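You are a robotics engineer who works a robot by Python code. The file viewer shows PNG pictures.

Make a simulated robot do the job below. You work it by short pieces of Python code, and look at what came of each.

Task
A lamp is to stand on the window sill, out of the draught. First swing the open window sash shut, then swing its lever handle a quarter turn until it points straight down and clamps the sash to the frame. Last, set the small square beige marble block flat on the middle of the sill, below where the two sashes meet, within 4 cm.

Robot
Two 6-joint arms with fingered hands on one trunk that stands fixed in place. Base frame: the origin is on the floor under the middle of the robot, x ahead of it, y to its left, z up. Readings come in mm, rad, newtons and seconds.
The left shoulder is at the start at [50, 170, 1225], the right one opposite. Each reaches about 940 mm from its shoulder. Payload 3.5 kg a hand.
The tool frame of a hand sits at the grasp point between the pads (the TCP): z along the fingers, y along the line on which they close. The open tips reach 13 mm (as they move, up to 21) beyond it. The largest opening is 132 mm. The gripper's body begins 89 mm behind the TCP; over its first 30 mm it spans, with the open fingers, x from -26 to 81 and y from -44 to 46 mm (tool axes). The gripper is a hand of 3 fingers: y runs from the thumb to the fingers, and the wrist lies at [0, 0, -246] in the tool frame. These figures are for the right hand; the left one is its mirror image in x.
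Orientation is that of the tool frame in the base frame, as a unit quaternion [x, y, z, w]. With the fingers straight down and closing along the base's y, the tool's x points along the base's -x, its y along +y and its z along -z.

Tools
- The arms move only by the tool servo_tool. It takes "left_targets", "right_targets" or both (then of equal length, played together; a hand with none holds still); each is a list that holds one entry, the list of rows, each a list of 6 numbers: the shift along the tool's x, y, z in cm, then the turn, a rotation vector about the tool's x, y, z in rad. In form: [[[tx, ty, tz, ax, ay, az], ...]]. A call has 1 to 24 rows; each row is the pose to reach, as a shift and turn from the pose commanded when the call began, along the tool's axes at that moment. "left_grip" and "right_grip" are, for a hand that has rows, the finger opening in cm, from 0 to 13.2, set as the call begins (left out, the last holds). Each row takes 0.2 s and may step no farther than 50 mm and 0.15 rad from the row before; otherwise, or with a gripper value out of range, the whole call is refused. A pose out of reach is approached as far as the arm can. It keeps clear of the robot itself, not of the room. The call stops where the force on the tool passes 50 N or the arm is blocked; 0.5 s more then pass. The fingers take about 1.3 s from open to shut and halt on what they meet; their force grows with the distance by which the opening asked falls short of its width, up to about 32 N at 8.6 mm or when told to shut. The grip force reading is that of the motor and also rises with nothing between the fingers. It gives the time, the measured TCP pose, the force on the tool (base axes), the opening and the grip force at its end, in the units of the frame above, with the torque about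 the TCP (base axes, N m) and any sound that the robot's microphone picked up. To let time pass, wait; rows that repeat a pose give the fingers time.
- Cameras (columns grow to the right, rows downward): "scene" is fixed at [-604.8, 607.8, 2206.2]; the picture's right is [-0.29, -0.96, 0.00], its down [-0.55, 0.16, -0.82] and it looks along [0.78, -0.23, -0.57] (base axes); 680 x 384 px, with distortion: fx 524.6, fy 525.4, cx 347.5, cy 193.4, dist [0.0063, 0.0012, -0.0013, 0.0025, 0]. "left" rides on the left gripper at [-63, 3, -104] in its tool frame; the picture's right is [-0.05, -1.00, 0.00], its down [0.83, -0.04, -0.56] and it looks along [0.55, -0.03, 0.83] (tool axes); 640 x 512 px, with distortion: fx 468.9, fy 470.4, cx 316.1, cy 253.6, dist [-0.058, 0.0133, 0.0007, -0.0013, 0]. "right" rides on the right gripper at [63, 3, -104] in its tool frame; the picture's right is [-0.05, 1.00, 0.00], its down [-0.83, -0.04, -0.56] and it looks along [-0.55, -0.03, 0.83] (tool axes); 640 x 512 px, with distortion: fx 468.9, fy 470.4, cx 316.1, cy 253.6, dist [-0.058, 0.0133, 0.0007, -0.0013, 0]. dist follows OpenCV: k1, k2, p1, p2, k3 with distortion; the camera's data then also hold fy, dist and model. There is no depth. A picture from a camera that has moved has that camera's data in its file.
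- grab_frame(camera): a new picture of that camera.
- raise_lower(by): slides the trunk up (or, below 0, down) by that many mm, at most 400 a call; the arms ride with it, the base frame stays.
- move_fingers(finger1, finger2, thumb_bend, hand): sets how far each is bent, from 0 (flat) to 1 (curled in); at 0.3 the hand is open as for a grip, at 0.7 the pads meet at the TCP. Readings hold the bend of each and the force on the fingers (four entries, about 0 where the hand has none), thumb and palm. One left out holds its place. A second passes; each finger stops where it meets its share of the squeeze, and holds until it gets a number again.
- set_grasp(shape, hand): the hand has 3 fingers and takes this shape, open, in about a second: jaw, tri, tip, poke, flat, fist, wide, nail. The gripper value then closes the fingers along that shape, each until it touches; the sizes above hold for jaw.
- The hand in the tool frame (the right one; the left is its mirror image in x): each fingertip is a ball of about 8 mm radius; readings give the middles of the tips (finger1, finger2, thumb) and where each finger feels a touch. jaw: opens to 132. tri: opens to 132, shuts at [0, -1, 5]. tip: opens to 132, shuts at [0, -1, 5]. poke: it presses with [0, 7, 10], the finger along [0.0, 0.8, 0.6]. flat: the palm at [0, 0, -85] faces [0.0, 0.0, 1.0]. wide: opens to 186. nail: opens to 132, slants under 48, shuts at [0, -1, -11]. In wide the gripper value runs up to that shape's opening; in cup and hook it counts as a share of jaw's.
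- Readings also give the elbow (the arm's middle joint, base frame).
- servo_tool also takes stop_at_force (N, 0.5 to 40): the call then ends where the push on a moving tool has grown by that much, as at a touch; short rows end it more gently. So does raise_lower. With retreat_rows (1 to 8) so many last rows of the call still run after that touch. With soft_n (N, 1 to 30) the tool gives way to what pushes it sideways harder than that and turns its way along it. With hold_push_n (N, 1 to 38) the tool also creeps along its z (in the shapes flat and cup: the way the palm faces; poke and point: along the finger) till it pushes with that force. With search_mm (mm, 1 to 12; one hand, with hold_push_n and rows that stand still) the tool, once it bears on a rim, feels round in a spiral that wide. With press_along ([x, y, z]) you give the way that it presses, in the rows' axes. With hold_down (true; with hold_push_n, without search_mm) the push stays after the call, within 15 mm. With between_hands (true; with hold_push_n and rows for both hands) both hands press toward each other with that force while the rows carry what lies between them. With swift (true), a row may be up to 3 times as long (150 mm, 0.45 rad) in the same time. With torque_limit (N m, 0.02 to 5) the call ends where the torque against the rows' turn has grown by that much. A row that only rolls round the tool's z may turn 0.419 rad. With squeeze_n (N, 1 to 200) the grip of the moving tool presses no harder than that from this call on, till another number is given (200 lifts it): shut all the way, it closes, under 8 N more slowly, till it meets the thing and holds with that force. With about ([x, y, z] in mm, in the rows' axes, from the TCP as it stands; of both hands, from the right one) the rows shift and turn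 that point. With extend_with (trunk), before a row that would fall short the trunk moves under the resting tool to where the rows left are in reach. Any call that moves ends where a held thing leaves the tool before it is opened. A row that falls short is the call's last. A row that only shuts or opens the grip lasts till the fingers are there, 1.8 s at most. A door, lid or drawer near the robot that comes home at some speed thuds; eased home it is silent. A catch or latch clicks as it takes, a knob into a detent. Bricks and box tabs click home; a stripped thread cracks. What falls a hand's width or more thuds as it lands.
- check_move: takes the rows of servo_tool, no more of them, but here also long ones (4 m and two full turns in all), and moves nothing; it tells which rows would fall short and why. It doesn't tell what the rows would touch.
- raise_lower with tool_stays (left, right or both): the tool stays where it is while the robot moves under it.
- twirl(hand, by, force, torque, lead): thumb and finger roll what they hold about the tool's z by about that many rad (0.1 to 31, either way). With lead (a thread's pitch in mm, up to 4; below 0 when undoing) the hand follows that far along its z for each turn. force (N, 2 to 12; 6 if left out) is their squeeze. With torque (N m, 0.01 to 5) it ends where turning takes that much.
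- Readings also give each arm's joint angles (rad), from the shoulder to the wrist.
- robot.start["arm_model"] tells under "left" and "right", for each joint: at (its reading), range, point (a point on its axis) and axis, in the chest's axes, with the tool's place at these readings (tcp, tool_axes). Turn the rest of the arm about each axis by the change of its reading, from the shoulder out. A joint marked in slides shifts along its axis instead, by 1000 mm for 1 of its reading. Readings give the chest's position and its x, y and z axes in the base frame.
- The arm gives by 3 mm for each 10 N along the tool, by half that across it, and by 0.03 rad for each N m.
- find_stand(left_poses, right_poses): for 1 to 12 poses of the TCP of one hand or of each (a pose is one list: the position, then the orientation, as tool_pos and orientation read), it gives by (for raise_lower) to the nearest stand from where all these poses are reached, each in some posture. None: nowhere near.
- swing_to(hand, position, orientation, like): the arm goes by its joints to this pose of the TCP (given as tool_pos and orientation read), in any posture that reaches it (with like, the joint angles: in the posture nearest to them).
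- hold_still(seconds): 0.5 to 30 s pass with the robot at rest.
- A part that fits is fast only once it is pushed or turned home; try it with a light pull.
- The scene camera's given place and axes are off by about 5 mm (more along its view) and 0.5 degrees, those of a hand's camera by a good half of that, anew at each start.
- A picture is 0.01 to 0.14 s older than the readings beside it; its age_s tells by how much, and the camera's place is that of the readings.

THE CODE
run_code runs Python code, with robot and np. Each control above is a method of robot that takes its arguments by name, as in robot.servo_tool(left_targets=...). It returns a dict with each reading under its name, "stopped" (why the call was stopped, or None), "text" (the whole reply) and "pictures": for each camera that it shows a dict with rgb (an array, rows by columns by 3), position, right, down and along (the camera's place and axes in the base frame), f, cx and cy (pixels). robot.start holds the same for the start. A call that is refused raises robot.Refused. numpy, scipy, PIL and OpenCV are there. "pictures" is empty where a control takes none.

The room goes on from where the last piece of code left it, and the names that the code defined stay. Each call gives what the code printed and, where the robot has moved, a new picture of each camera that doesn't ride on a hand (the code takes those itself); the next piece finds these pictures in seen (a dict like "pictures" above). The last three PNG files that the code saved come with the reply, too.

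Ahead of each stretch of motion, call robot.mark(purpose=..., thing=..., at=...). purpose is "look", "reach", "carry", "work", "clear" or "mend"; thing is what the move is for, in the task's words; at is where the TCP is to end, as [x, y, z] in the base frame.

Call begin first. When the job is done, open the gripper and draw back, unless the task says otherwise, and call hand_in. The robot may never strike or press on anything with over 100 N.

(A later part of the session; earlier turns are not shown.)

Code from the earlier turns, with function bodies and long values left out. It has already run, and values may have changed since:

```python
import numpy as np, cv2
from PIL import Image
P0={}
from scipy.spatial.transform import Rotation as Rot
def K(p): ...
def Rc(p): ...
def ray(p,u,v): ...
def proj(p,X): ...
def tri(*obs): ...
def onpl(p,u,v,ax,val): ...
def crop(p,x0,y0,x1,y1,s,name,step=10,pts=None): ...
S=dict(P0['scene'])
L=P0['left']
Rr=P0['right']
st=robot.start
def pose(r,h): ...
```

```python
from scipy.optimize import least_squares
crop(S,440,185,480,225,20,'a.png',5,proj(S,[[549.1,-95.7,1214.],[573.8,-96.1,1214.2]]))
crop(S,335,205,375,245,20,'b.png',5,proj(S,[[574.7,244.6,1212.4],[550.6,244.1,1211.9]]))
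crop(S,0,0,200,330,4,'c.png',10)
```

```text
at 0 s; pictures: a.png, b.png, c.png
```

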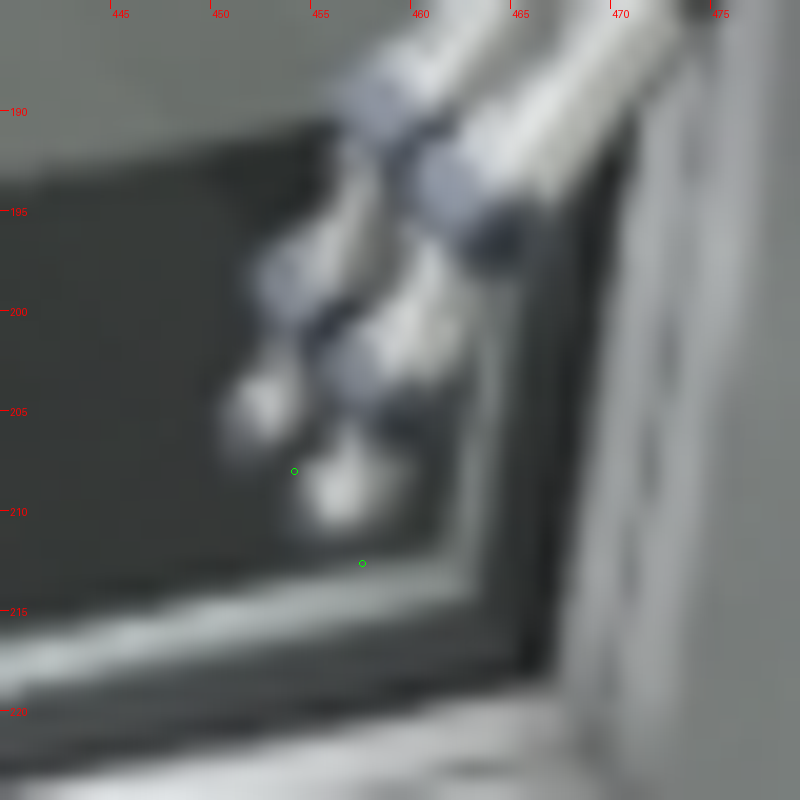

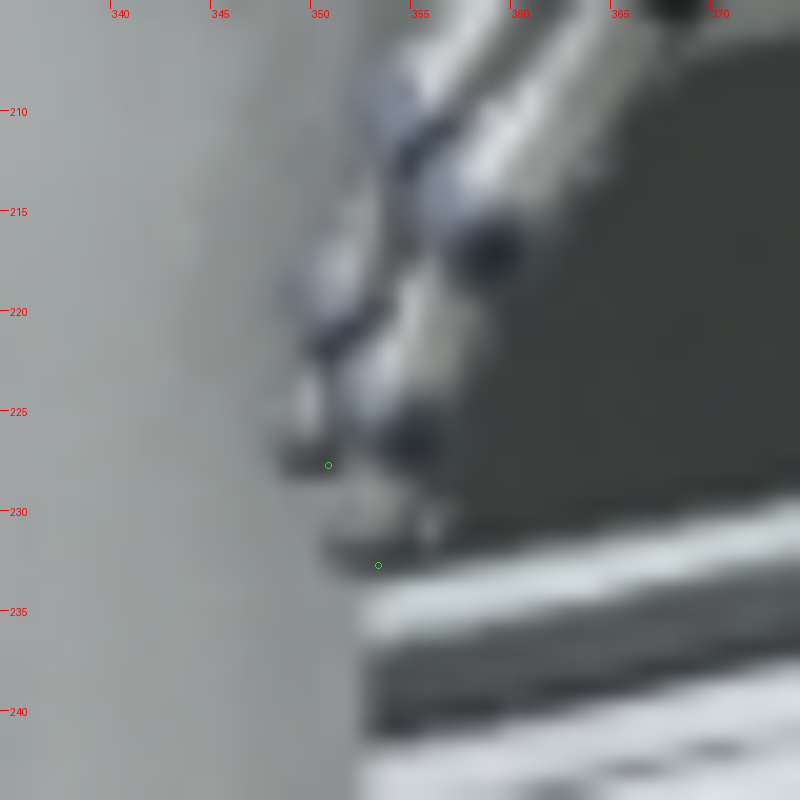

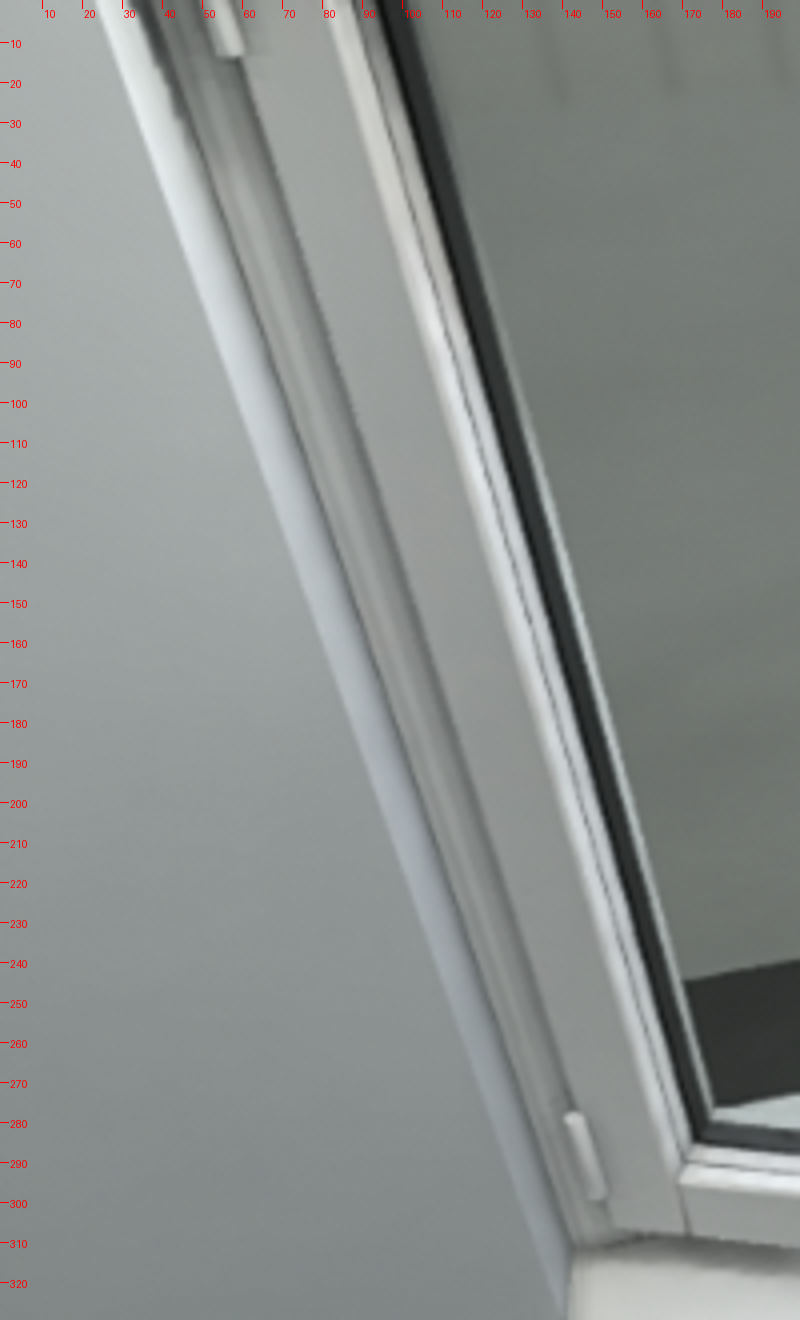

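```python
def corr(p,d):
    q=dict(p); Rm=Rot.from_rotvec(d[:3]).as_matrix()
    for k in('right','down','along'): q[k]=Rm@p[k]
    q['position']=p['position']+d[3:6]; return q
names=dict(zs=1000,xs=500,xw=549,xf=626,yc=300,hs=617,hr=590,xa=609,za=1030,hj=496,hm=65,he=2,hx=600,hy=560,hzt=1150,hzb=1070,th=0.45,
 zt=1008,bx=553,by=-48,bw=74,ba=0.05,y1=-60,y2=330,y3=396,y4=193,y5=17,y6=-76,z1=1900,z2=1900,z3=1900,zl=1330,yl=33,rt=35,rd=10,ll=120,ld=50)
keys=list(names)
def model(g):
    class G:pass
    a=G(); a.__dict__.update(g); O=[]
    O+=[('S',(574.7,244.6,1212.4),(350.3,226),.6),('S',(550.6,244.1,1211.9),(353.3,230.7),.6),('S',(573.8,-96.1,1214.2),(452.6,205.3),.6),('S',(549.1,-95.7,1214),(456.7,209.5),.6)]
    O+=[('S',(a.xs,a.yc-a.hs,a.zs),(518.5,262.5),.7),('S',(a.xs,a.yc+a.hs,a.zs),(131.7,352.5),.7),('S',(a.xw,a.yc+a.hs,a.zs),(132.5,336.5),.7),('S',(a.xw,a.yc-a.hs,a.zs),(509.7,251.5),.7),
     ('S',(a.xw,a.yc+a.hr,a.zs),(141.3,334),.7),('S',(a.xw,a.yc-a.hr,a.zs),(503.5,252.3),.7),('S',(a.xf,a.yc+a.hr,a.zs),(142.5,312),1),('S',(a.xf,a.yc-a.hr,a.zs),(490.5,238),1),
     ('S',(a.xs,a.y1,a.zs),(449,279.3),.6),('S',(a.xs,a.y2,a.zs),(332,306.7),.6),('S',(a.xw,a.yc+a.hr,a.z1),(23.5,0),.7),('S',(a.xw,a.yc-a.hr,a.z2),(559,0),.7)]
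    O+=[('L',(a.xs,a.y3,a.zs),(0,135),1.5),('L',(a.xs,a.y4,a.zs),(280,146.5),1.5),('L',(a.xs,a.y5,a.zs),(520,158.3),1),('L',(a.xs,a.y6,a.zs),(639,165.3),1)]
    O+=[('R',(a.xw,a.yc-a.hr,a.zs),(129,49.5),1.5),('R',(a.xw,a.yc-a.hs,a.zs),(91,52),1.5),('R',(a.xf,a.yc-a.hr,a.zs),(157,160),3)]
    O+=[('S',(a.xa,a.yc-a.hj,a.za),(470,238.5),.7),('R',(a.xa,a.yc-a.hj,a.za),(278,149),2),('S',(a.xa,a.yc-a.hm,a.za),(353,263.5),.7),('S',(a.xa,a.yc-a.he,a.za),(333.5,267),.7)]
    O+=[('S',(a.hx,a.yc-a.hy,a.hzt),(491.5,208),.7),('R',(a.hx,a.yc-a.hy,a.hzt),(130,239),1.5),('S',(a.hx,a.yc+a.hy,a.hzt),(142.7,278.5),.7),('S',(a.hx,a.yc+a.hy,a.hzb),(149,298),1),('S',(a.hx,a.yc-a.hy,a.hzb),(488,227),1),('R',(a.hx,a.yc-a.hy,a.hzb),(172,171),3),('S',(a.hx,a.yc+a.hy,a.z3),(57.5,12.5),1)]
    H=np.array([a.hx,a.yc+a.hy,0]);Rz=Rot.from_rotvec([0,0,-a.th]).as_matrix()
    op=lambda X:H+Rz@(np.array(X)-H)
    O+=[('S',op((a.xa,a.yc+a.hj,a.za)),(171.5,308),.7),('S',op((a.xa,a.yc+a.hm,a.za)),(310.5,322.5),.7),('S',op((a.xa,a.yc+a.he,a.za)),(331,325),.7)]
    # rose top front edge centre, lever
    O+=[('S',(a.xa-a.rd,a.yc-a.yl,a.zl+a.rt),(343,153.8),.6),('S',op((a.xa-a.rd,a.yc+a.yl,a.zl+a.rt)),(314,207.6),.6)]
    c,s=np.cos(a.ba),np.sin(a.ba)
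    B=lambda i,j,z:(a.bx+a.bw/2*(i*c-j*s),a.by+a.bw/2*(i*s+j*c),z)
    O+=[('L',B(1,1,a.zt),(610.5,34.5),1),('L',B(-1,1,a.zt),(566,149),1),('L',B(1,1,a.zs),(603,32),1),('L',B(-1,1,a.zs),(560.5,143.5),1),('R',B(1,1,a.zt),(549.5,94.5),1),('R',B(1,-1,a.zt),(443,93.5),1),('S',B(1,-1,a.zt),(443.5,252.3),.7),('S',B(-1,-1,a.zt),(452,267.5),.7)]
    return O
def res(x,v=False):
    g=dict(zip(keys,x[18:])); C={'S':corr(S,x[:6]),'L':corr(L,x[6:12]),'R':corr(Rr,x[12:18])}
    r=[]
    for c,X,uv,s in model(g):
        e=(proj(C[c],X)[0]-uv); r+=list(e/s)
        if v: print(c,np.array(X),uv,e)
    r+=list(x[:3]/.008)+list(x[3:6]/6)+list(x[6:9]/.005)+list(x[9:12]/3)+list(x[12:15]/.005)+list(x[15:18]/3)
    r+=[(g['rt']-35)/3,(g['rd']-10)/2,(g['ll']-120),(g['ld']-50),(g['yl']-(g['hm']+g['he'])/2)/2]
    return np.array(r)
x0=np.r_[np.zeros(18),[names[k] for k in keys]].astype(float)
so=least_squares(res,x0,x_scale='jac',loss='soft_l1')
res(so.x,True); g=dict(zip(keys,so.x[18:]))
sd=np.sqrt(np.diag(np.linalg.pinv(so.jac.T@so.jac)))
print({k:(round(v,3),round(s,2)) for (k,v),s in zip(g.items(),sd[18:])}); print(np.degrees(so.x[:3]),so.x[3:6],np.degrees(so.x[6:9]),so.x[9:12],np.degrees(so.x[12:15]),so.x[15:18])
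SC=corr(S,so.x[:6])
```

```text
S [ 574.7  244.6 1212.4] (350.3, 226) [-0.1 -0.2]
S [ 550.6  244.1 1211.9] (353.3, 230.7) [-0.5  0. ]
S [ 573.8  -96.1 1214.2] (452.6, 205.3) [0.8 0. ]
S [ 549.1  -95.7 1214. ] (456.7, 209.5) [0.1 0.4]
S [ 495.4 -328.4  979.5] (518.5, 262.5) [-0.1 -0.8]
S [495.4 925.2 979.5] (131.7, 352.5) [-0.5 -1.7]
S [550.4 925.2 979.5] (132.5, 336.5) [-0.7 -0.4]
S [ 550.4 -328.4  979.5] (509.7, 251.5) [ 0.1 -0.1]
S [550.4 898.5 979.5] (141.3, 334) [ 0.1 -0.1]
S [ 550.4 -301.7  979.5] (503.5, 252.3) [-0.5  0.6]
S [634.1 898.5 979.5] (142.5, 312) [-0.7  1.2]
S [ 634.1 -301.7  979.5] (490.5, 238) [0.3 0. ]
S [495.4 -69.5 979.5] (449, 279.3) [-0.1 -1.6]
S [495.4 330.1 979.5] (332, 306.7) [-0.1 -2.1]
S [ 550.4  898.5 1933.5] (23.5, 0) [-0.3  0.1]
S [ 550.4 -301.7 1830.6] (559, 0) [-0.2 -0. ]
L [495.4 422.1 979.5] (0, 135) [ 0.  -0.1]
L [495.4 206.4 979.5] (280, 146.5) [ 0.  -0.5]
L [495.4  19.7 979.5] (520, 158.3) [-0.   0.7]
L [495.4 -78.9 979.5] (639, 165.3) [-0.1  1.3]
R [ 550.4 -301.7  979.5] (129, 49.5) [ 0.5 -0.4]
R [ 550.4 -328.4  979.5] (91, 52) [ 1.1 -0.3]
R [ 634.1 -301.7  979.5] (157, 160) [-0.5  2.3]
S [ 612.2 -201.4 1021.6] (470, 238.5) [-0.1 -0.3]
R [ 612.2 -201.4 1021.6] (278, 149) [-0.4  0.1]
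S [ 612.2  223.6 1021.6] (353, 263.5) [ 0.2 -0.4]
S [ 612.2  286.  1021.6] (333.5, 267) [ 1.5 -0. ]
S [ 609.2 -262.8 1137.2] (491.5, 208) [-0.3  0.9]
R [ 609.2 -262.8 1137.2] (130, 239) [-0.4  1. ]
S [ 609.2  859.6 1137.2] (142.7, 278.5) [0.3 0.4]
S [ 609.2  859.6 1058.9] (149, 298) [0.2 0. ]
S [ 609.2 -262.8 1058.9] (488, 227) [-0.2  0. ]
R [ 609.2 -262.8 1058.9] (172, 171) [0.5 0.7]
S [ 609.2  859.6 1890.7] (57.5, 12.5) [-0.2  0.1]
S [ 586.1  802.6 1021.6] (171.5, 308) [0.2 0.1]
S [ 407.3  417.1 1021.6] (310.5, 322.5) [0.2 0.4]
S [ 381.1  360.4 1021.6] (331, 325) [1.  0.2]
S [ 602.3  255.  1450. ] (343, 153.8) [0.4 0.2]
S [ 385.1  392.7 1450. ] (314, 207.6) [ 0.3 -0.2]
L [590.1 -10.4 993.5] (610.5, 34.5) [0.4 0.4]
L [511.   -7.6 993.5] (566, 149) [ 2.  -0.2]
L [590.1 -10.4 979.5] (603, 32) [-2.8 -0.6]
L [511.   -7.6 979.5] (560.5, 143.5) [-0.6 -1.5]
R [590.1 -10.4 993.5] (549.5, 94.5) [ 0.7 -0.6]
R [587.3 -89.5 993.5] (443, 93.5) [-4.8 -0.1]
S [587.3 -89.5 993.5] (443.5, 252.3) [-0.8  3. ]
S [508.2 -86.7 993.5] (452, 267.5) [0.3 3.4]
{'zs': (np.float64(979.497), np.float64(3.31)), 'xs': (np.float64(495.364), np.float64(2.48)), 'xw': (np.float64(550.391), np.float64(2.78)), 'xf': (np.float64(634.141), np.float64(4.12)), 'yc': (np.float64(298.399), np.float64(1.66)), 'hs': (np.float64(626.802), np.float64(2.79)), 'hr': (np.float64(600.111), np.float64(2.63)), 'xa': (np.float64(612.244), np.float64(3.62)), 'za': (np.float64(1021.583), np.float64(4.3)), 'hj': (np.float64(499.802), np.float64(2.49)), 'hm': (np.float64(74.813), np.float64(1.87)), 'he': (np.float64(12.359), np.float64(3.26)), 'hx': (np.float64(609.223), np.float64(4.19)), 'hy': (np.float64(561.174), np.float64(2.86)), 'hzt': (np.float64(1137.196), np.float64(4.46)), 'hzb': (np.float64(1058.853), np.float64(5.37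)), 'th': (np.float64(0.434), np.float64(0.0)), 'zt': (np.float64(993.482), np.float64(3.62)), 'bx': (np.float64(549.128), np.float64(2.46)), 'by': (np.float64(-48.531), np.float64(2.45)), 'bw': (np.float64(79.129), np.float64(1.49)), 'ba': (np.float64(-0.035), np.float64(0.01)), 'y1': (np.float64(-69.476), np.float64(2.92)), 'y2': (np.float64(330.072), np.float64(2.53)), 'y3': (np.float64(422.054), np.float64(6.45)), 'y4': (np.float64(206.439), np.float64(4.43)), 'y5': (np.float64(19.663), np.float64(3.28)), 'y6': (np.float64(-78.938), np.float64(3.34)), 'z1': (np.float64(1933.524), np.float64(3.05)), 'z2': (np.float64(1830.615), np.float64(2.99)), 'z3': (np.float64(1890.68), np.float64(3.44)), 'zl': (np.float64(1414.987), np.float64(4.56)), 'yl': (np.float64(43.368), np.float64(1.61)), 'rt': (np.float64(35.0), np.float64(3.0)), 'rd': (np.float64(9.969), np.float64(1.97)), 'll': (np.float64(120.0), np.float64(1.0)), 'ld': (np.float64(50.0), np.float64(1.0))}
[ 0.4  0.  -0.3] [-2.7 -2.7 -0.6] [ 0.2  0.  -0.1] [ 0.7 10.1 -1.3] [-0.   0.2  0.3] [-1.9 -3.3  0.7]
at 0 s; pictures: none, as the robot has not moved
```

```python
_model=model
def model(g):
    O=_model(g); O2=[]
    for o in O:
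        if o[0]=='L' and o[2] in [(603,32),(560.5,143.5)]:
            X=list(o[1]);X[2]=g['zt']-g['tk']; o=(o[0],tuple(X),o[2],o[3])
        O2.append(o)
    return O2
names['tk']=9; keys=list(names)
x0=np.r_[so.x,9]
so=least_squares(res,x0,x_scale='jac',loss='soft_l1')
res(so.x,True); g=dict(zip(keys,so.x[18:]))
sd=np.sqrt(np.diag(np.linalg.pinv(so.jac.T@so.jac)))
print({k:(round(float(v),3),round(float(s),1)) for (k,v),s in zip(g.items(),sd[18:])}); print(np.degrees(so.x[:3]),so.x[3:6],np.degrees(so.x[6:9]),so.x[9:12],np.degrees(so.x[12:15]),so.x[15:18])
SC=corr(S,so.x[:6])
H=np.array([g['hx'],g['yc']+g['hy'],0])
def toshut(X,th=None): 
    th=g['th'] if th is None else th
    return H+Rot.from_rotvec([0,0,th]).apply(np.array(X)-H)
for z in (1405,1415,1425):
    print(z,[toshut(onpl(SC,*q,2,z)) for q in [(262.5,221),(290,224),(312.5,227),(313.5,219)]])
for q in [(347.5,171),(347.5,204),(344.5,165)]:
    print('fixed lever',onpl(SC,*q,1,g['yc']-g['yl']))
```

```text
S [ 574.7  244.6 1212.4] (350.3, 226) [ 0.1 -0.3]
S [ 550.6  244.1 1211.9] (353.3, 230.7) [-0.4 -0. ]
S [ 573.8  -96.1 1214.2] (452.6, 205.3) [ 0.9 -0. ]
S [ 549.1  -95.7 1214. ] (456.7, 209.5) [0.2 0.3]
S [ 493.2 -330.5  975. ] (518.5, 262.5) [0.6 0.4]
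S [493.2 926.4 975. ] (131.7, 352.5) [-0.3 -0.2]
S [553.4 926.4 975. ] (132.5, 336.5) [-0.5 -0.3]
S [ 553.4 -330.5  975. ] (509.7, 251.5) [0.  0.1]
S [553.4 899.7 975. ] (141.3, 334) [0.2 0.1]
S [ 553.4 -303.8  975. ] (503.5, 252.3) [-0.6  0.9]
S [638.6 899.7 975. ] (142.5, 312) [-0.5  1. ]
S [ 638.6 -303.8  975. ] (490.5, 238) [0. 0.]
S [493.2 -69.  975. ] (449, 279.3) [-0.1 -0.2]
S [493.2 331.  975. ] (332, 306.7) [-0.1 -0.7]
S [ 553.4  899.7 1932.9] (23.5, 0) [-0.2  0.1]
S [ 553.4 -303.8 1829.8] (559, 0) [-0.1 -0. ]
L [493.2 412.6 975. ] (0, 135) [-0.   0.1]
L [493.2 195.  975. ] (280, 146.5) [ 0.  -0.7]
L [493.2   5.9 975. ] (520, 158.3) [-0.   0.1]
L [493.2 -94.2 975. ] (639, 165.3) [-0.   0.5]
R [ 553.4 -303.8  975. ] (129, 49.5) [ 0.  -0.3]
R [ 553.4 -330.5  975. ] (91, 52) [ 1.5 -0. ]
R [ 638.6 -303.8  975. ] (157, 160) [-0.5  1.8]
S [ 616.5 -202.1 1017.6] (470, 238.5) [-0.5 -0.3]
R [ 616.5 -202.1 1017.6] (278, 149) [-1.6 -0.7]
S [ 616.5  223.3 1017.6] (353, 263.5) [ 0.  -0.5]
S [ 616.5  286.2 1017.6] (333.5, 267) [ 1.2 -0.1]
S [ 614.8 -265.7 1133.3] (491.5, 208) [-0.4  0.6]
R [ 614.8 -265.7 1133.3] (130, 239) [-0.2  0.6]
S [ 614.8  861.7 1133.3] (142.7, 278.5) [0.1 0.1]
S [ 614.8  861.7 1053. ] (149, 298) [0.1 0. ]
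S [ 614.8 -265.7 1053. ] (488, 227) [-0.4  0.1]
R [ 614.8 -265.7 1053. ] (172, 171) [-0.2  0.8]
S [ 614.8  861.7 1889.2] (57.5, 12.5) [-0.3  0.1]
S [ 589.6  803.2 1017.6] (171.5, 308) [ 0.4 -0. ]
S [ 410.7  417.3 1017.6] (310.5, 322.5) [0.1 0.3]
S [ 384.3  360.2 1017.6] (331, 325) [0.9 0.1]
S [ 606.5  254.9 1447.4] (343, 153.8) [0.2 0.2]
S [ 388.4  392.8 1447.4] (314, 207.6) [ 0.1 -0.2]
L [ 590.8  -13.5 1007.3] (610.5, 34.5) [-0.1  0.2]
L [ 515.3   -9.7 1007.3] (566, 149) [ 0.2 -0.9]
L [590.8 -13.5 998.1] (603, 32) [-0.1  0.3]
L [515.3  -9.7 998.1] (560.5, 143.5) [ 0.  -0.1]
R [ 590.8  -13.5 1007.3] (549.5, 94.5) [1.5 0.2]
R [ 587.   -89.  1007.3] (443, 93.5) [-1.9 -0.4]
S [ 587.   -89.  1007.3] (443.5, 252.3) [-0.4 -0. ]
S [ 511.5  -85.2 1007.3] (452, 267.5) [ 0.  -0.3]
{'zs': (974.995, 2.9), 'xs': (493.223, 2.2), 'xw': (553.351, 2.5), 'xf': (638.597, 3.7), 'yc': (297.986, 1.6), 'hs': (628.463, 2.7), 'hr': (601.752, 2.6), 'xa': (616.543, 3.6), 'za': (1017.597, 4.5), 'hj': (500.08, 2.7), 'hm': (74.705, 1.8), 'he': (11.751, 3.0), 'hx': (614.821, 4.0), 'hy': (563.67, 2.8), 'hzt': (1133.267, 4.2), 'hzb': (1053.017, 5.2), 'th': (0.434, 0.0), 'zt': (1007.283, 3.1), 'bx': (551.142, 2.2), 'by': (-49.383, 2.0), 'bw': (75.597, 1.0), 'ba': (-0.05, 0.0), 'y1': (-68.986, 2.8), 'y2': (331.047, 2.4), 'y3': (412.613, 4.7), 'y4': (195.028, 2.9), 'y5': (5.875, 2.5), 'y6': (-94.216, 3.0), 'z1': (1932.943, 3.0), 'z2': (1829.803, 3.0), 'z3': (1889.219, 3.4), 'zl': (1412.433, 4.6), 'yl': (43.067, 1.5), 'rt': (35.0, 3.0), 'rd': (10.01, 2.0), 'll': (120.0, 1.0), 'ld': (50.0, 1.0), 'tk': (9.227, 1.3)}
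[ 0.4  0.1 -0.2] [-2.8 -2.3  0.1] [-0.   0.  -0.2] [-0.2 -0.2 -1.7] [0.1 0.  0.1] [-0.6 -2.5  4. ]
1405 [array([ 590.4,  469.6, 1405. ]), array([ 587.8,  399.5, 1405. ]), array([ 583.6,  342.6, 1405. ]), array([ 614.8,  346.2, 1405. ])]
1415 [array([ 578.2,  465.2, 1415. ]), array([ 575.6,  395.9, 1415. ]), array([ 571.5,  339.7, 1415. ]), array([ 602.3,  343.3, 1415. ])]
1425 [array([ 566. ,  460.7, 1425. ]), array([ 563.5,  392.4, 1425. ]), array([ 559.4,  336.9, 1425. ]), array([ 589.8,  340.4, 1425. ])]
fixed lever [ 566.   254.9 1415.8]
fixed lever [ 568.6  254.9 1300.3]
fixed lever [ 595.1  254.9 1418. ]
at 0 s; pictures: none, as the robot has not moved
```

```python
AM=robot.start['arm_model']
def fk(h,q,chest):
    m=AM[h]; R=np.eye(3); t=np.zeros(3); pts=[]
    for i in range(7):
        a=np.array(m['axis'][i],float); p=np.array(m['point'][i],float); dq=q[i]-m['at'][i]
        pts.append(R@p+t+chest)
        if np.linalg.norm(a)<.5: continue
        a/=np.linalg.norm(a)
        if m['slides'][i]: t=t+R@a*dq*1000
        else:
            Ri=Rot.from_rotvec(a*dq).as_matrix(); t=t+R@(p-Ri@p); R=R@Ri
    return R@np.array(m['tcp'])+t+chest, R@np.array(m['tool_axes']).T, pts
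IDX=[0,1,3,4,5,6]
def ik(h,p,R,chest,q0):
    def f(x):
        q=np.zeros(7);q[IDX]=x; pp,RR,_=fk(h,q,chest)
        return np.r_[(pp-p)/200,Rot.from_matrix(RR@R.T).as_rotvec()]
    s=least_squares(f,np.array(q0)[IDX],method='lm'); q=np.zeros(7);q[IDX]=s.x
    return q
def marg(h,q):
    r=np.array(AM[h]['range']); m=np.minimum(q-r[:,0],r[:,1]-q); return m[IDX]
chest0=np.array(st['chest position'])
print(fk('left',st['left_joint angles'],chest0)[:2])
np.set_printoptions(precision=3,suppress=True)
H=np.array([g['hx'],g['yc']+g['hy'],0]); TH=g['th']
def Rz(a): return Rot.from_rotvec([0,0,a]).as_matrix()
def Rx(a): return Rot.from_rotvec([a,0,0]).as_matrix()
def Ry(a): return Rot.from_rotvec([0,a,0]).as_matrix()
AX=np.array([574,341,1412.]); RG=np.array([[0,1,0],[0,0,1],[1,0,0.]]).T
def lever_pose(th,phi,r=75,depth=4,Rg=RG):
    p=AX+Rx(-phi)@np.array([depth,r,0]); R=Rx(-phi)@Rg
    return H+Rz(-th)@(p-H), Rz(-th)@R
for dz in(-150,-170,-190):
    ch=chest0+[0,0,dz]; q=np.array([1.2,2.2,0,.1,-1.3,-1.7,1.5]); print(dz)
    for th,phi,d in[(TH,0,-70),(TH,0,4),(TH/2,0,4),(0,0,4),(0,.5,4),(0,1.,4),(0,1.57,4),(0,1.57,-40),(0,1.57,-70)]:
        p,R=lever_pose(th,phi,depth=d); q=ik('left',p,R,ch,q); print(th.__round__(2),phi,d,p.round(),q[IDX],marg('left',q).min().round(3))
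```

```text
(array([ 561.6,  168.4, 1218.5]), array([[-1.,  0.,  0.],
       [ 0.,  1.,  0.],
       [-0.,  0., -1.]]))
-150
0.43 0 -70 [ 327.  504. 1412.] [ 1.45   2.222  0.136 -1.378 -4.465  2.247] -2.458
0.43 0 4 [ 394.  473. 1412.] [ 1.283  2.241  0.123 -1.48  -4.597  2.247] -2.59
0.22 0 4 [ 483.  434. 1412.] [ 1.028  2.306  0.082 -1.795 -4.951  2.334] -2.944
0 0 4 [ 578.  416. 1412.] [ 0.72   2.303  0.084 -2.222 -5.305  2.509] -3.297
0 0.5 4 [ 578.  407. 1376.] [ 0.702  2.255  0.056 -2.214 -5.345  2.973] -3.338
0 1.0 4 [ 578.  382. 1349.] [ 0.647  2.23   0.027 -2.253 -5.394  3.481] -3.386
0 1.57 4 [ 578.  341. 1337.] [ 0.549  2.241  0.002 -2.365 -5.443  4.13 ] -3.436
0 1.57 -40 [ 534.  341. 1337.] [ 0.627  2.299 -0.026 -2.314 -5.36   4.13 ] -3.353
0 1.57 -70 [ 504.  341. 1337.] [ 0.693  2.341 -0.044 -2.27  -5.296  4.13 ] -3.289
-170
0.43 0 -70 [ 327.  504. 1412.] [ 1.449  2.25   0.149 -1.371 -4.47   2.275] -2.463
0.43 0 4 [ 394.  473. 1412.] [ 1.283  2.269  0.135 -1.477 -4.6    2.275] -2.593
0.22 0 4 [ 483.  434. 1412.] [ 1.028  2.335  0.096 -1.801 -4.945  2.363] -2.938
0 0 4 [ 578.  416. 1412.] [ 0.72   2.332  0.098 -2.237 -5.287  2.536] -3.28
0 0.5 4 [ 578.  407. 1376.] [ 0.702  2.287  0.069 -2.232 -5.325  3.004] -3.318
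0 1.0 4 [ 578.  382. 1349.] [ 0.647  2.265  0.04  -2.274 -5.372  3.515] -3.365
0 1.57 4 [ 578.  341. 1337.] [ 0.549  2.277  0.014 -2.387 -5.417  4.163] -3.41
0 1.57 -40 [ 534.  341. 1337.] [ 0.627  2.336 -0.013 -2.334 -5.335  4.163] -3.328
0 1.57 -70 [ 504.  341. 1337.] [ 0.693  2.378 -0.029 -2.288 -5.273  4.163] -3.265
-190
0.43 0 -70 [ 327.  504. 1412.] [ 1.449  2.277  0.161 -1.365 -4.476  2.302] -2.468
0.43 0 4 [ 394.  473. 1412.] [ 1.283  2.296  0.149 -1.474 -4.602  2.302] -2.595
0.22 0 4 [ 483.  434. 1412.] [ 1.028  2.362  0.11  -1.808 -4.939  2.39 ] -2.932
0 0 4 [ 578.  416. 1412.] [ 0.72   2.359  0.112 -2.251 -5.27   2.561] -3.263
0 0.5 4 [ 578.  407. 1376.] [ 0.702  2.317  0.083 -2.248 -5.307  3.032] -3.3
0 1.0 4 [ 578.  382. 1349.] [ 0.647  2.297  0.053 -2.293 -5.35   3.546] -3.343
0 1.57 4 [ 578.  341. 1337.] [ 0.549  2.311  0.028 -2.406 -5.392  4.193] -3.385
0 1.57 -40 [ 534.  341. 1337.] [ 0.627  2.37   0.001 -2.351 -5.311  4.193] -3.304
0 1.57 -70 [ 504.  341. 1337.] [ 0.693  2.412 -0.015 -2.303 -5.25   4.193] -3.243
at 0 s; pictures: none, as the robot has not moved
```

```python
def sdbox(P,lo,hi):
    lo=np.array(lo,float);hi=np.array(hi,float);c=(lo+hi)/2;q=np.abs(P-c)-(hi-lo)/2
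    return np.linalg.norm(np.maximum(q,0),axis=-1)+np.minimum(q.max(-1),0)
def world_sd(P,th,lever='h'):
    Ps=(P-H)@Rz(th).T+H
    D=[sdbox(Ps,(616,303,1015),(690,865,2100)),
       sdbox(Ps,(565,325,1375),(620,470,1450)) if lever=='h' else sdbox(Ps,(565,325,1285),(620,357,1450)),
       sdbox(P,(616,-400,900),(900,1000,2200)),sdbox(P,(562,240,1288),(620,270,1450)),
       sdbox(P,(493,-332,950),(700,928,975)),sdbox(P,(553,-2000,0),(900,-304,2500)),sdbox(P,(553,900,0),(900,2000,2500)),sdbox(P,(553,-2000,0),(900,2000,970))]
    return np.min(D,0)
def hand_sph(h,w=60):
    s=-1 if h=='left' else 1; t=w/2+8
    A=[(12,t,5,9),(-12,t,5,9),(0,-t,5,9),(12,t+8,-35,14),(-12,t+8,-35,14),(0,-t-8,-35,15),(0,30,-80,28),(0,-30,-80,28),(0,0,-115,48),(63*s,3,-108,28),(50*s,3,-135,30),(0,0,-175,45),(0,0,-246,55)]
    return np.array(A,float)
def arm_sph(h,q,ch,w=60):
    p,R,pts=fk(h,q,ch); A=hand_sph(h,w); C=A[:,:3]@R.T+p; r=A[:,3]
    sh,wr=pts[1],pts[5]; B=np.array([sh+(wr-sh)*f for f in(.3,.45,.6,.73,.86)])
    return np.vstack([C,B]),np.r_[r,[75,70,65,60,55]],p,R
from scipy.interpolate import CubicSpline, BSpline
def plan(h,qa,qb,ch,th,other,lever='h',N=22,nc=4,clear=45,w=60,init=None,wrot=300,endtaper=False):
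    kn=np.r_[[0]*3,np.linspace(0,1,nc),[1]*3]; nb=len(kn)-4
    s=np.linspace(0,1,N+1); Bm=BSpline.design_matrix(s,kn,3).toarray()
    def Q(x):
        C=np.vstack([qa[IDX],x.reshape(-1,6),qb[IDX]]); q=np.zeros((N+1,7)); q[:,IDX]=Bm@C; return q
    def ev(q):
        out=[arm_sph(h,k,ch,w) for k in q]
        P=np.array([o[2] for o in out]);Rs=np.array([o[3] for o in out])
        C=np.array([o[0] for o in out]);r=out[0][1]
        d=world_sd(C,th,lever)-r
        do=(np.linalg.norm(C[:,:,None]-other[0][None,None],axis=-1)-other[1]).min(-1)-r
        return P,Rs,d,do
    def f(x):
        q=Q(x);P,Rs,d,do=ev(q)
        v=np.diff(P,axis=0); om=Rot.from_matrix(Rs[1:]@Rs[:-1].transpose(0,2,1)).as_rotvec()*wrot
        m=np.array([marg(h,k) for k in q[1:-1]]); mm=np.array([.05,.04,.012,.1,.04,.1])
        cl=np.minimum(clear,np.minimum(d[0]+s[:,None]*300,d[-1]+(1-s[:,None])*300)) if endtaper else clear
        return np.r_[v.ravel(),om.ravel(),3*np.diff(v,axis=0).ravel(),3*np.diff(om,axis=0).ravel(),(np.diff(q,axis=0)[:,IDX]*[100,100,400,60,60,60]).ravel(),
            6*np.maximum(cl-d,0).ravel(),4*np.maximum(60-do,0).ravel(),(np.maximum(mm-m,0)*[1500,1500,6000,1000,600,1000]).ravel()]
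    x0=np.array([qa[IDX]+(qb-qa)[IDX]*k for k in np.linspace(0,1,nb)[1:-1]]) if init is None else np.array(init,float)
    so=least_squares(f,x0.ravel(),max_nfev=60); q=Q(so.x)
    return (q,)+ev(q)
DZ=-180; ch=chest0+[0,0,DZ]
qa=np.array(st['left_joint angles']); qr=np.array(st['right_joint angles'])
pp,RR=lever_pose(TH,0,r=70,depth=-70); qb=ik('left',pp,RR,ch,np.array([1.45,2.25,0,.15,1.77,-1.8,-.87])); print(qb)
oth=arm_sph('right',qr,ch,132)[:2]
import time;t0=time.time()
q,P,Rs,d,do=plan('left',qa,qb,ch,TH,oth,init=[[0,2.2,.05,.3,-1.9,1.3],[.3,2.35,.02,.9,-1.9,.6],[1.1,2.35,.02,1.5,-1.95,-.3],[1.45,2.3,.08,1.7,-1.9,-.7]])
print(time.time()-t0)
for i in range(len(q)): print(i,P[i].round(),q[i][IDX],'clr',d[i].min().round(),d[i].argmin(),do[i].min().round(), (np.linalg.norm(P[i]-P[i-1]).round(),Rot.from_matrix(Rs[i]@Rs[i-1].T).magnitude().round(3)) if i else '')
```

```text
[ 1.453  2.269  0.     0.151  1.778 -1.812 -0.847]
7.329435586929321
0 [ 562.  168. 1038.] [-0.002  2.009  0.145 -0.003 -2.009  1.571] clr -37.0 9 183.0 
Traceback (most recent call last):
  File "code10", line 50, in <module>
    for i in range(len(q)): print(i,P[i].round(),q[i][IDX],'clr',d[i].min().round(),d[i].argmin(),do[i].min().round(), (np.linalg.norm(P[i]-P[i-1]).round(),Rot.from_matrix(Rs[i]@Rs[i-1].T).magnitude().round(3)) if i else '')
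                                                                                                                                                            ^^^^^^^^^^^^^^^^^^^^^^^^^^^^^^^^^^^^^^^^^^^^^^^^^^
AttributeError: 'float' object has no attribute 'round'
at 0 s; pictures: none, as the robot has not moved
```

```python
def world_sd(P,th,lever='h'):
    Ps=(P-H)@Rz(th).T+H
    D=[sdbox(Ps,(616,303,1015),(690,865,2100)),
       sdbox(Ps,(565,325,1375),(620,470,1450)) if lever=='h' else sdbox(Ps,(565,325,1285),(620,357,1450)),
       sdbox(P,(655,-400,900),(900,1000,2200)),sdbox(P,(616,220,900),(900,310,2200)),sdbox(P,(616,-400,900),(900,-198,2200)),sdbox(P,(616,-400,900),(900,1000,1098)),
       sdbox(P,(562,242,1288),(620,268,1450)),
       sdbox(P,(493,-332,950),(700,928,975)),sdbox(P,(553,-2000,0),(900,-304,2500)),sdbox(P,(553,900,0),(900,2000,2500)),sdbox(P,(553,-2000,0),(900,2000,970))]
    return np.min(D,0)
def show(q,P,Rs,d,do):
    for i in range(len(q)): print(i,P[i].round(),q[i][IDX],'clr',d[i].min().round(),d[i].argmin(),do[i].min().round(), (round(np.linalg.norm(P[i]-P[i-1])),round(Rot.from_matrix(Rs[i]@Rs[i-1].T).magnitude(),3)) if i else '')
ch=chest0
pp,RR=lever_pose(TH,0,r=70,depth=-70); qb=ik('left',pp,RR,ch,np.array([1.45,2.0,0,.05,1.77,-1.8,-.87])); print(qb)
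oth=arm_sph('right',qr,ch,132)[:2]
PL=plan('left',qa,qb,ch,TH,oth,N=24,clear=50,init=[[0,2.2,.05,.3,-1.9,1.3],[.3,2.35,.02,.9,-1.9,.6],[1.1,2.3,.02,1.5,-1.95,-.3],[1.45,2.1,.04,1.7,-1.9,-.7]],endtaper=True)
show(*PL)
```

```text
[ 1.453  1.976  0.     0.056  1.698 -1.861 -1.147]
0 [ 562.  168. 1218.] [-0.002  2.009  0.145 -0.003 -2.009  1.571] clr 2.0 9 183.0 
1 [ 547.  148. 1230.] [-0.024  2.056  0.115  0.039 -1.959  1.486] clr 28.0 9 165.0 (28, 0.163)
2 [ 533.  132. 1244.] [-0.031  2.107  0.09   0.095 -1.92   1.39 ] clr 53.0 4 156.0 (26, 0.163)
3 [ 518.  119. 1261.] [-0.024  2.159  0.068  0.165 -1.892  1.285] clr 69.0 4 155.0 (25, 0.163)
4 [ 505.  110. 1279.] [-0.001  2.21   0.051  0.25  -1.874  1.174] clr 82.0 3 155.0 (25, 0.161)
5 [ 491.  104. 1299.] [ 0.037  2.259  0.037  0.349 -1.864  1.058] clr 91.0 3 162.0 (24, 0.16)
6 [ 478.  102. 1319.] [ 0.092  2.304  0.026  0.463 -1.862  0.941] clr 86.0 12 175.0 (24, 0.157)
7 [ 465.  104. 1340.] [ 0.163  2.342  0.018  0.591 -1.866  0.824] clr 76.0 12 189.0 (25, 0.153)
8 [ 452.  109. 1361.] [ 0.251  2.371  0.013  0.735 -1.875  0.709] clr 62.0 12 191.0 (25, 0.149)
9 [ 439.  118. 1383.] [ 0.355  2.392  0.009  0.894 -1.887  0.6  ] clr 47.0 12 199.0 (27, 0.145)
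10 [ 425.  132. 1405.] [ 0.473  2.403  0.007  1.061 -1.903  0.494] clr 38.0 12 214.0 (30, 0.143)
11 [ 410.  151. 1427.] [ 0.599  2.406  0.007  1.23  -1.92   0.392] clr 42.0 12 234.0 (32, 0.141)
12 [ 394.  173. 1448.] [ 0.73   2.401  0.008  1.394 -1.938  0.292] clr 47.0 11 258.0 (35, 0.139)
13 [ 375.  197. 1467.] [ 0.861  2.39   0.009  1.547 -1.955  0.193] clr 48.0 8 268.0 (36, 0.137)
14 [ 356.  223. 1483.] [ 0.989  2.374  0.01   1.683 -1.971  0.093] clr 48.0 6 278.0 (36, 0.134)
15 [ 336.  250. 1495.] [ 1.108  2.353  0.012  1.793 -1.984 -0.007] clr 49.0 3 287.0 (35, 0.13)
16 [ 319.  276. 1501.] [ 1.215  2.328  0.012  1.873 -1.993 -0.109] clr 48.0 3 295.0 (32, 0.123)
17 [ 305.  302. 1501.] [ 1.306  2.301  0.012  1.916 -1.998 -0.214] clr 53.0 0 302.0 (29, 0.116)
18 [ 295.  327. 1497.] [ 1.38   2.27   0.012  1.928 -1.997 -0.324] clr 55.0 0 308.0 (28, 0.111)
19 [ 288.  353. 1489.] [ 1.436  2.235  0.012  1.915 -1.99  -0.439] clr 65.0 0 313.0 (28, 0.106)
20 [ 286.  380. 1478.] [ 1.476  2.195  0.014  1.884 -1.978 -0.561] clr 58.0 2 318.0 (29, 0.101)
21 [ 288.  408. 1465.] [ 1.497  2.15   0.019  1.84  -1.959 -0.692] clr 48.0 2 323.0 (31, 0.096)
22 [ 294.  438. 1449.] [ 1.501  2.099  0.027  1.79  -1.933 -0.832] clr 49.0 2 328.0 (34, 0.091)
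23 [ 306.  468. 1431.] [ 1.486  2.041  0.039  1.741 -1.901 -0.984] clr 51.0 2 334.0 (37, 0.089)
24 [ 325.  499. 1412.] [ 1.453  1.976  0.056  1.698 -1.861 -1.147] clr 47.0 0 340.0 (41, 0.092)
at 0 s; pictures: none, as the robot has not moved
```

```python
RC=corr(Rr,so.x[12:18]); LC=corr(L,so.x[6:12])
print('bead',tri((SC,467,218.7),(RC,277.5,238)), 'gasket',tri((SC,465,216),(RC,285,243)))
DZ=-160; ch=chest0+[0,0,DZ]
pp,RR=lever_pose(TH,0,r=68,depth=-70); qb=ik('left',pp,RR,ch,np.array([1.45,2.25,0,.15,1.77,-1.8,-.87])); print(qb)
oth=arm_sph('right',qr,ch,132)[:2]
PL=plan('left',qa,qb,ch,TH,oth,N=24,clear=45,init=[[0,2.2,.05,.3,-1.9,1.3],[.3,2.35,.02,.9,-1.9,.6],[1.1,2.35,.02,1.5,-1.95,-.3],[1.45,2.3,.08,1.7,-1.9,-.7]],endtaper=True)
show(*PL)
q=qb
for th,phi,d in[(TH,0,4),(TH/2,0,4),(0,0,4),(0,.5,4),(0,1.,4),(0,1.57,4)]:
    p,R=lever_pose(th,phi,r=68,depth=d); q=ik('left',p,R,ch,q); print(round(th,2),phi,d,p.round(),q[IDX],marg('left',q).min().round(3))
```

```text
bead (array([ 650.273, -200.84 , 1079.321]), [0.7018669072114834, 0.7018669072113896]) gasket (array([ 649.283, -193.64 , 1091.345]), [2.1547225653209434, 2.1547225653208337])
[ 1.454  2.244  0.     0.137  1.772 -1.818 -0.872]
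0 [ 562.  168. 1058.] [-0.002  2.009  0.145 -0.003 -2.009  1.571] clr 2.0 9 183.0 
1 [ 546.  159. 1071.] [-0.007  2.06   0.115  0.029 -1.964  1.469] clr 29.0 9 175.0 (23, 0.157)
2 [ 532.  149. 1087.] [-0.003  2.113  0.09   0.079 -1.927  1.36 ] clr 51.0 12 173.0 (23, 0.16)
3 [ 519.  141. 1104.] [ 0.013  2.167  0.069  0.145 -1.899  1.247] clr 62.0 1 176.0 (23, 0.162)
4 [ 506.  134. 1123.] [ 0.04   2.22   0.052  0.228 -1.879  1.129] clr 74.0 1 177.0 (24, 0.162)
5 [ 494.  129. 1143.] [ 0.082  2.269  0.038  0.327 -1.866  1.01 ] clr 80.0 12 183.0 (24, 0.161)
6 [ 482.  127. 1163.] [ 0.139  2.314  0.027  0.443 -1.861  0.89 ] clr 74.0 12 194.0 (24, 0.158)
7 [ 469.  128. 1183.] [ 0.212  2.351  0.019  0.574 -1.861  0.771] clr 65.0 12 210.0 (24, 0.154)
8 [ 456.  133. 1204.] [ 0.304  2.379  0.013  0.721 -1.869  0.656] clr 51.0 12 215.0 (25, 0.149)
9 [ 443.  143. 1224.] [ 0.414  2.397  0.009  0.883 -1.881  0.544] clr 39.0 12 224.0 (27, 0.143)
10 [ 428.  158. 1245.] [ 0.539  2.405  0.007  1.055 -1.898  0.437] clr 39.0 12 238.0 (30, 0.141)
11 [ 411.  177. 1267.] [ 0.673  2.406  0.006  1.228 -1.917  0.333] clr 31.0 12 253.0 (33, 0.14)
12 [ 392.  199. 1288.] [ 0.811  2.401  0.007  1.399 -1.936  0.233] clr 42.0 12 264.0 (36, 0.14)
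13 [ 370.  223. 1309.] [ 0.948  2.39   0.009  1.559 -1.955  0.136] clr 43.0 6 274.0 (38, 0.139)
14 [ 348.  248. 1328.] [ 1.078  2.377  0.012  1.703 -1.972  0.041] clr 46.0 6 284.0 (39, 0.137)
15 [ 326.  273. 1345.] [ 1.196  2.362  0.017  1.823 -1.984 -0.05 ] clr 43.0 3 293.0 (37, 0.133)
16 [ 306.  296. 1359.] [ 1.298  2.347  0.024  1.915 -1.99  -0.139] clr 48.0 3 300.0 (34, 0.124)
17 [ 290.  319. 1371.] [ 1.378  2.333  0.031  1.972 -1.99  -0.227] clr 49.0 3 307.0 (29, 0.112)
18 [ 280.  341. 1380.] [ 1.438  2.32   0.04   1.998 -1.982 -0.313] clr 48.0 0 312.0 (26, 0.102)
19 [ 275.  364. 1387.] [ 1.479  2.308  0.051  1.998 -1.968 -0.4  ] clr 44.0 0 317.0 (24, 0.094)
20 [ 276.  388. 1393.] [ 1.502  2.296  0.064  1.977 -1.948 -0.488] clr 44.0 0 322.0 (25, 0.088)
21 [ 281.  413. 1398.] [ 1.51   2.284  0.079  1.939 -1.923 -0.578] clr 49.0 0 327.0 (27, 0.084)
22 [ 291.  440. 1403.] [ 1.503  2.272  0.096  1.889 -1.892 -0.671] clr 52.0 0 331.0 (29, 0.082)
23 [ 305.  469. 1407.] [ 1.484  2.259  0.115  1.832 -1.857 -0.769] clr 52.0 2 336.0 (32, 0.082)
24 [ 324.  498. 1412.] [ 1.454  2.244  0.137  1.772 -1.818 -0.872] clr 47.0 0 341.0 (35, 0.083)
0.43 0 4 [ 391.  466. 1412.] [ 1.286  2.264  0.124  1.666 -1.685 -0.872] 0.124
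0.22 0 4 [ 481.  428. 1412.] [ 1.021  2.33   0.084  1.337 -1.332 -0.783] 0.078
0 0 4 [ 578.  409. 1412.] [ 0.706  2.324  0.088  0.894 -0.983 -0.605] 0.085
0 0.5 4 [ 578.  401. 1379.] [ 0.689  2.282  0.062  0.9   -0.947 -0.135] 0.062
0 1.0 4 [ 578.  378. 1355.] [ 0.638  2.261  0.035  0.861 -0.904  0.376] 0.035
0 1.57 4 [ 578.  341. 1344.] [ 0.549  2.272  0.012  0.758 -0.862  1.017] 0.012
at 0 s; pictures: none, as the robot has not moved
```

```python
def rows_from(p0,R0,Ps,Rs):
    return [[*map(float,(R0.T@(p-p0))/10),*map(float,Rot.from_matrix(R0.T@R).as_rotvec())] for p,R in zip(Ps,Rs)]
def resample(h,q,ch,N,tl=50,rl=.15):
    cs=CubicSpline(np.arange(len(q)),q); u=np.linspace(0,len(q)-1,400); F=[fk(h,k,ch)[:2] for k in cs(u)]
    P=np.array([f[0] for f in F]);R=np.array([f[1] for f in F])
    dl=np.maximum(np.linalg.norm(np.diff(P,axis=0),axis=1)/tl,Rot.from_matrix(R[1:]@R[:-1].transpose(0,2,1)).magnitude()/rl)
    c=np.r_[0,np.cumsum(dl)]; w=np.ones(N); w[-1]=.6; w[0]=.85; t=np.cumsum(w)/w.sum()*c[-1]
    print('step share',c[-1]/w.sum())
    F=[fk(h,k,ch)[:2] for k in cs(np.interp(t,c,u))]
    return np.array([f[0] for f in F]),np.array([f[1] for f in F])
def brief(r,h):
    print('t',r['time'],'stopped',r['stopped'],'| pos',r[h+'_tool_pos'],'quat',r[h+'_orientation'],'F',r[h+'_wrist_force'],'M',r[h+'_moment'],'w',r[h+'_width'],'gf',r[h+'_grasp_force'],'\n q',r[h+'_joint angles'],'chest',r['chest position'],'ff',r[h+'_finger forces'])
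    for ln in r['text'].splitlines():
        if not ln.startswith(('left_','right_','time','chest','trunk travel')): print('  >',ln)
robot.mark(purpose='reach',thing='lever handle of the open window sash',at=[391,466,1412])
r=robot.raise_lower(by=DZ); brief(r,'left'); brief(r,'right')
ch=np.array(r['chest position'])
Ps,Rs=resample('left',PL[0],chest0+[0,0,DZ],24,tl=40)
p0,R0=pose(r,'left')
rows=rows_from(p0,R0,Ps,Rs)
c=robot.check_move(left_targets=[rows]); print(c['text'])
```

```text
t 2.4 stopped None | pos [563.0, 171.3, 1058.9] quat [0.0, 1.0, 0.001, 0.0] F [0.1, -0.2, -0.1] M [-0.01, 0.01, 0.0] w 132.1 gf 0.0 
 q [0.0, 2.014, 0.0, 0.147, -0.002, -2.014, 1.571] chest [1.7, -1.3, 1062.0] ff [0.0, 0.1, 0.0, 0.0, 0.0, 0.0]
t 2.4 stopped None | pos [563.2, -169.8, 1058.8] quat [0.001, 1.0, -0.001, 0.0] F [0.6, -0.6, -0.3] M [0.0, -0.02, -0.03] w 131.9 gf 0.1 
 q [0.0, 2.016, 0.0, 0.147, 0.0, -2.016, -1.571] chest [1.7, -1.3, 1062.0] ff [0.0, 0.0, 0.1, 0.1, 0.0, 0.0]
step share 0.9225888208973365
every row is in reach
left fingertips at the last pose, as now bent (base frame): [[322.0, 483.0, 1486.0], [332.0, 505.0, 1486.0], [326.0, 495.0, 1337.0]]
at 2 s; pictures: scene
```

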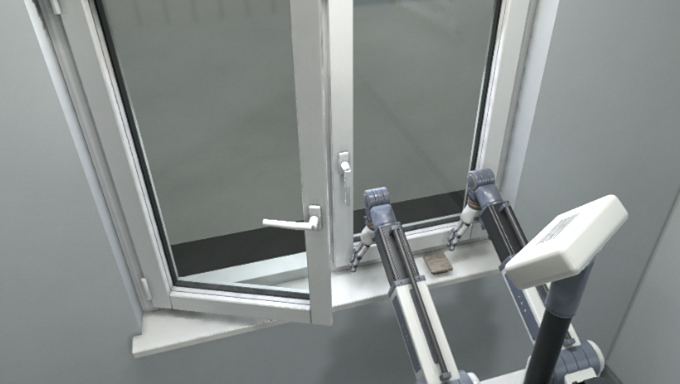

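```python
def grab(c,n=1):
    ps=[robot.grab_frame(camera=c)['pictures'][c] for i in range(n)]
    p=dict(ps[-1]); p['rgb']=np.mean([k['rgb'].astype(float) for k in ps],0).astype(np.uint8); return p
S1=grab('scene',6); L1=grab('left',2); R1=grab('right',2)
crop(S1,410,230,480,290,14,'a.png',5)
Image.fromarray(L1['rgb']).save('b.png');Image.fromarray(R1['rgb']).save('c.png')
```

```text
at 2 s; pictures: a.png, b.png, c.png
```

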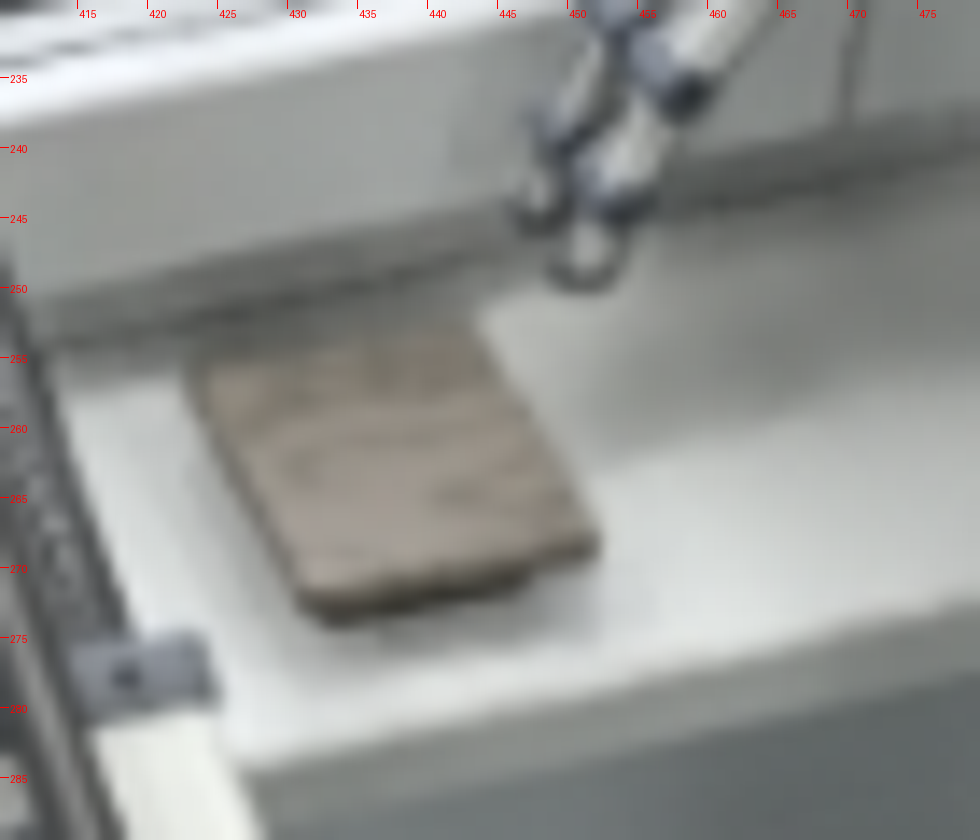

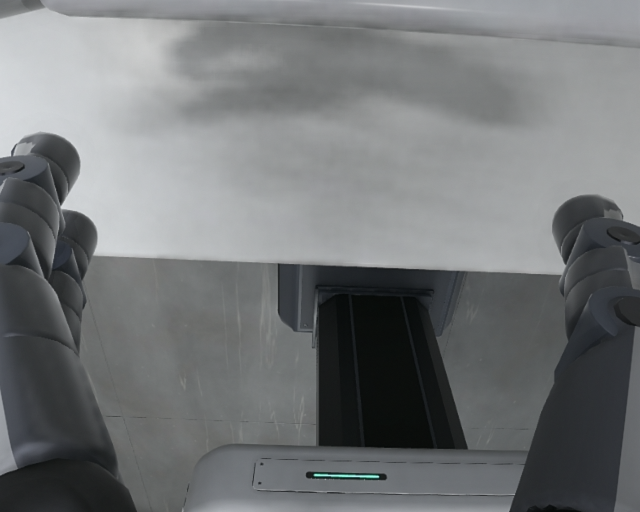

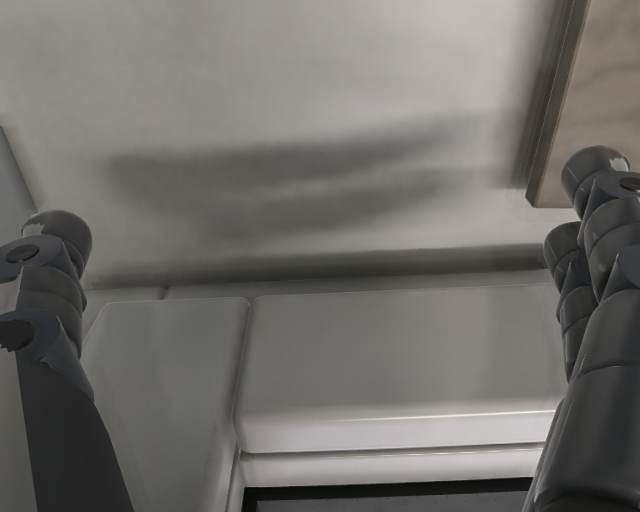

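```python
a=np.clip((R1['rgb'].astype(float)/255)**.6*330-40,0,255).astype(np.uint8)
crop(a,470,0,640,240,5,'a.png',10)
a=np.clip((L['rgb'].astype(float)/255)**.6*330-40,0,255).astype(np.uint8)
crop(a,520,0,640,180,6,'b.png',10)
print(tri((Rr,443,93.5),(R1,534,207)))
print(tri((Rr,278,149),(R1,251,299)))
for z in (970,975,980,985):
    print(z,onpl(L,280,146.5,2,z),onpl(L1,280,263.5,2,z))
```

```text
(array([ 587.764,  -86.892, 1005.914]), [0.7111640245562205, 0.7111640245563572])
(array([ 614.653, -197.995, 1021.747]), [0.18247060188385325, 0.1824706018838411])
970 [490.125 195.499 970.   ] [489.993 186.329 970.   ]
975 [492.05  195.187 975.   ] [493.507 186.028 975.   ]
980 [493.975 194.874 980.   ] [497.022 185.727 980.   ]
985 [495.901 194.562 985.   ] [500.537 185.426 985.   ]
at 2 s; pictures: a.png, b.png
```

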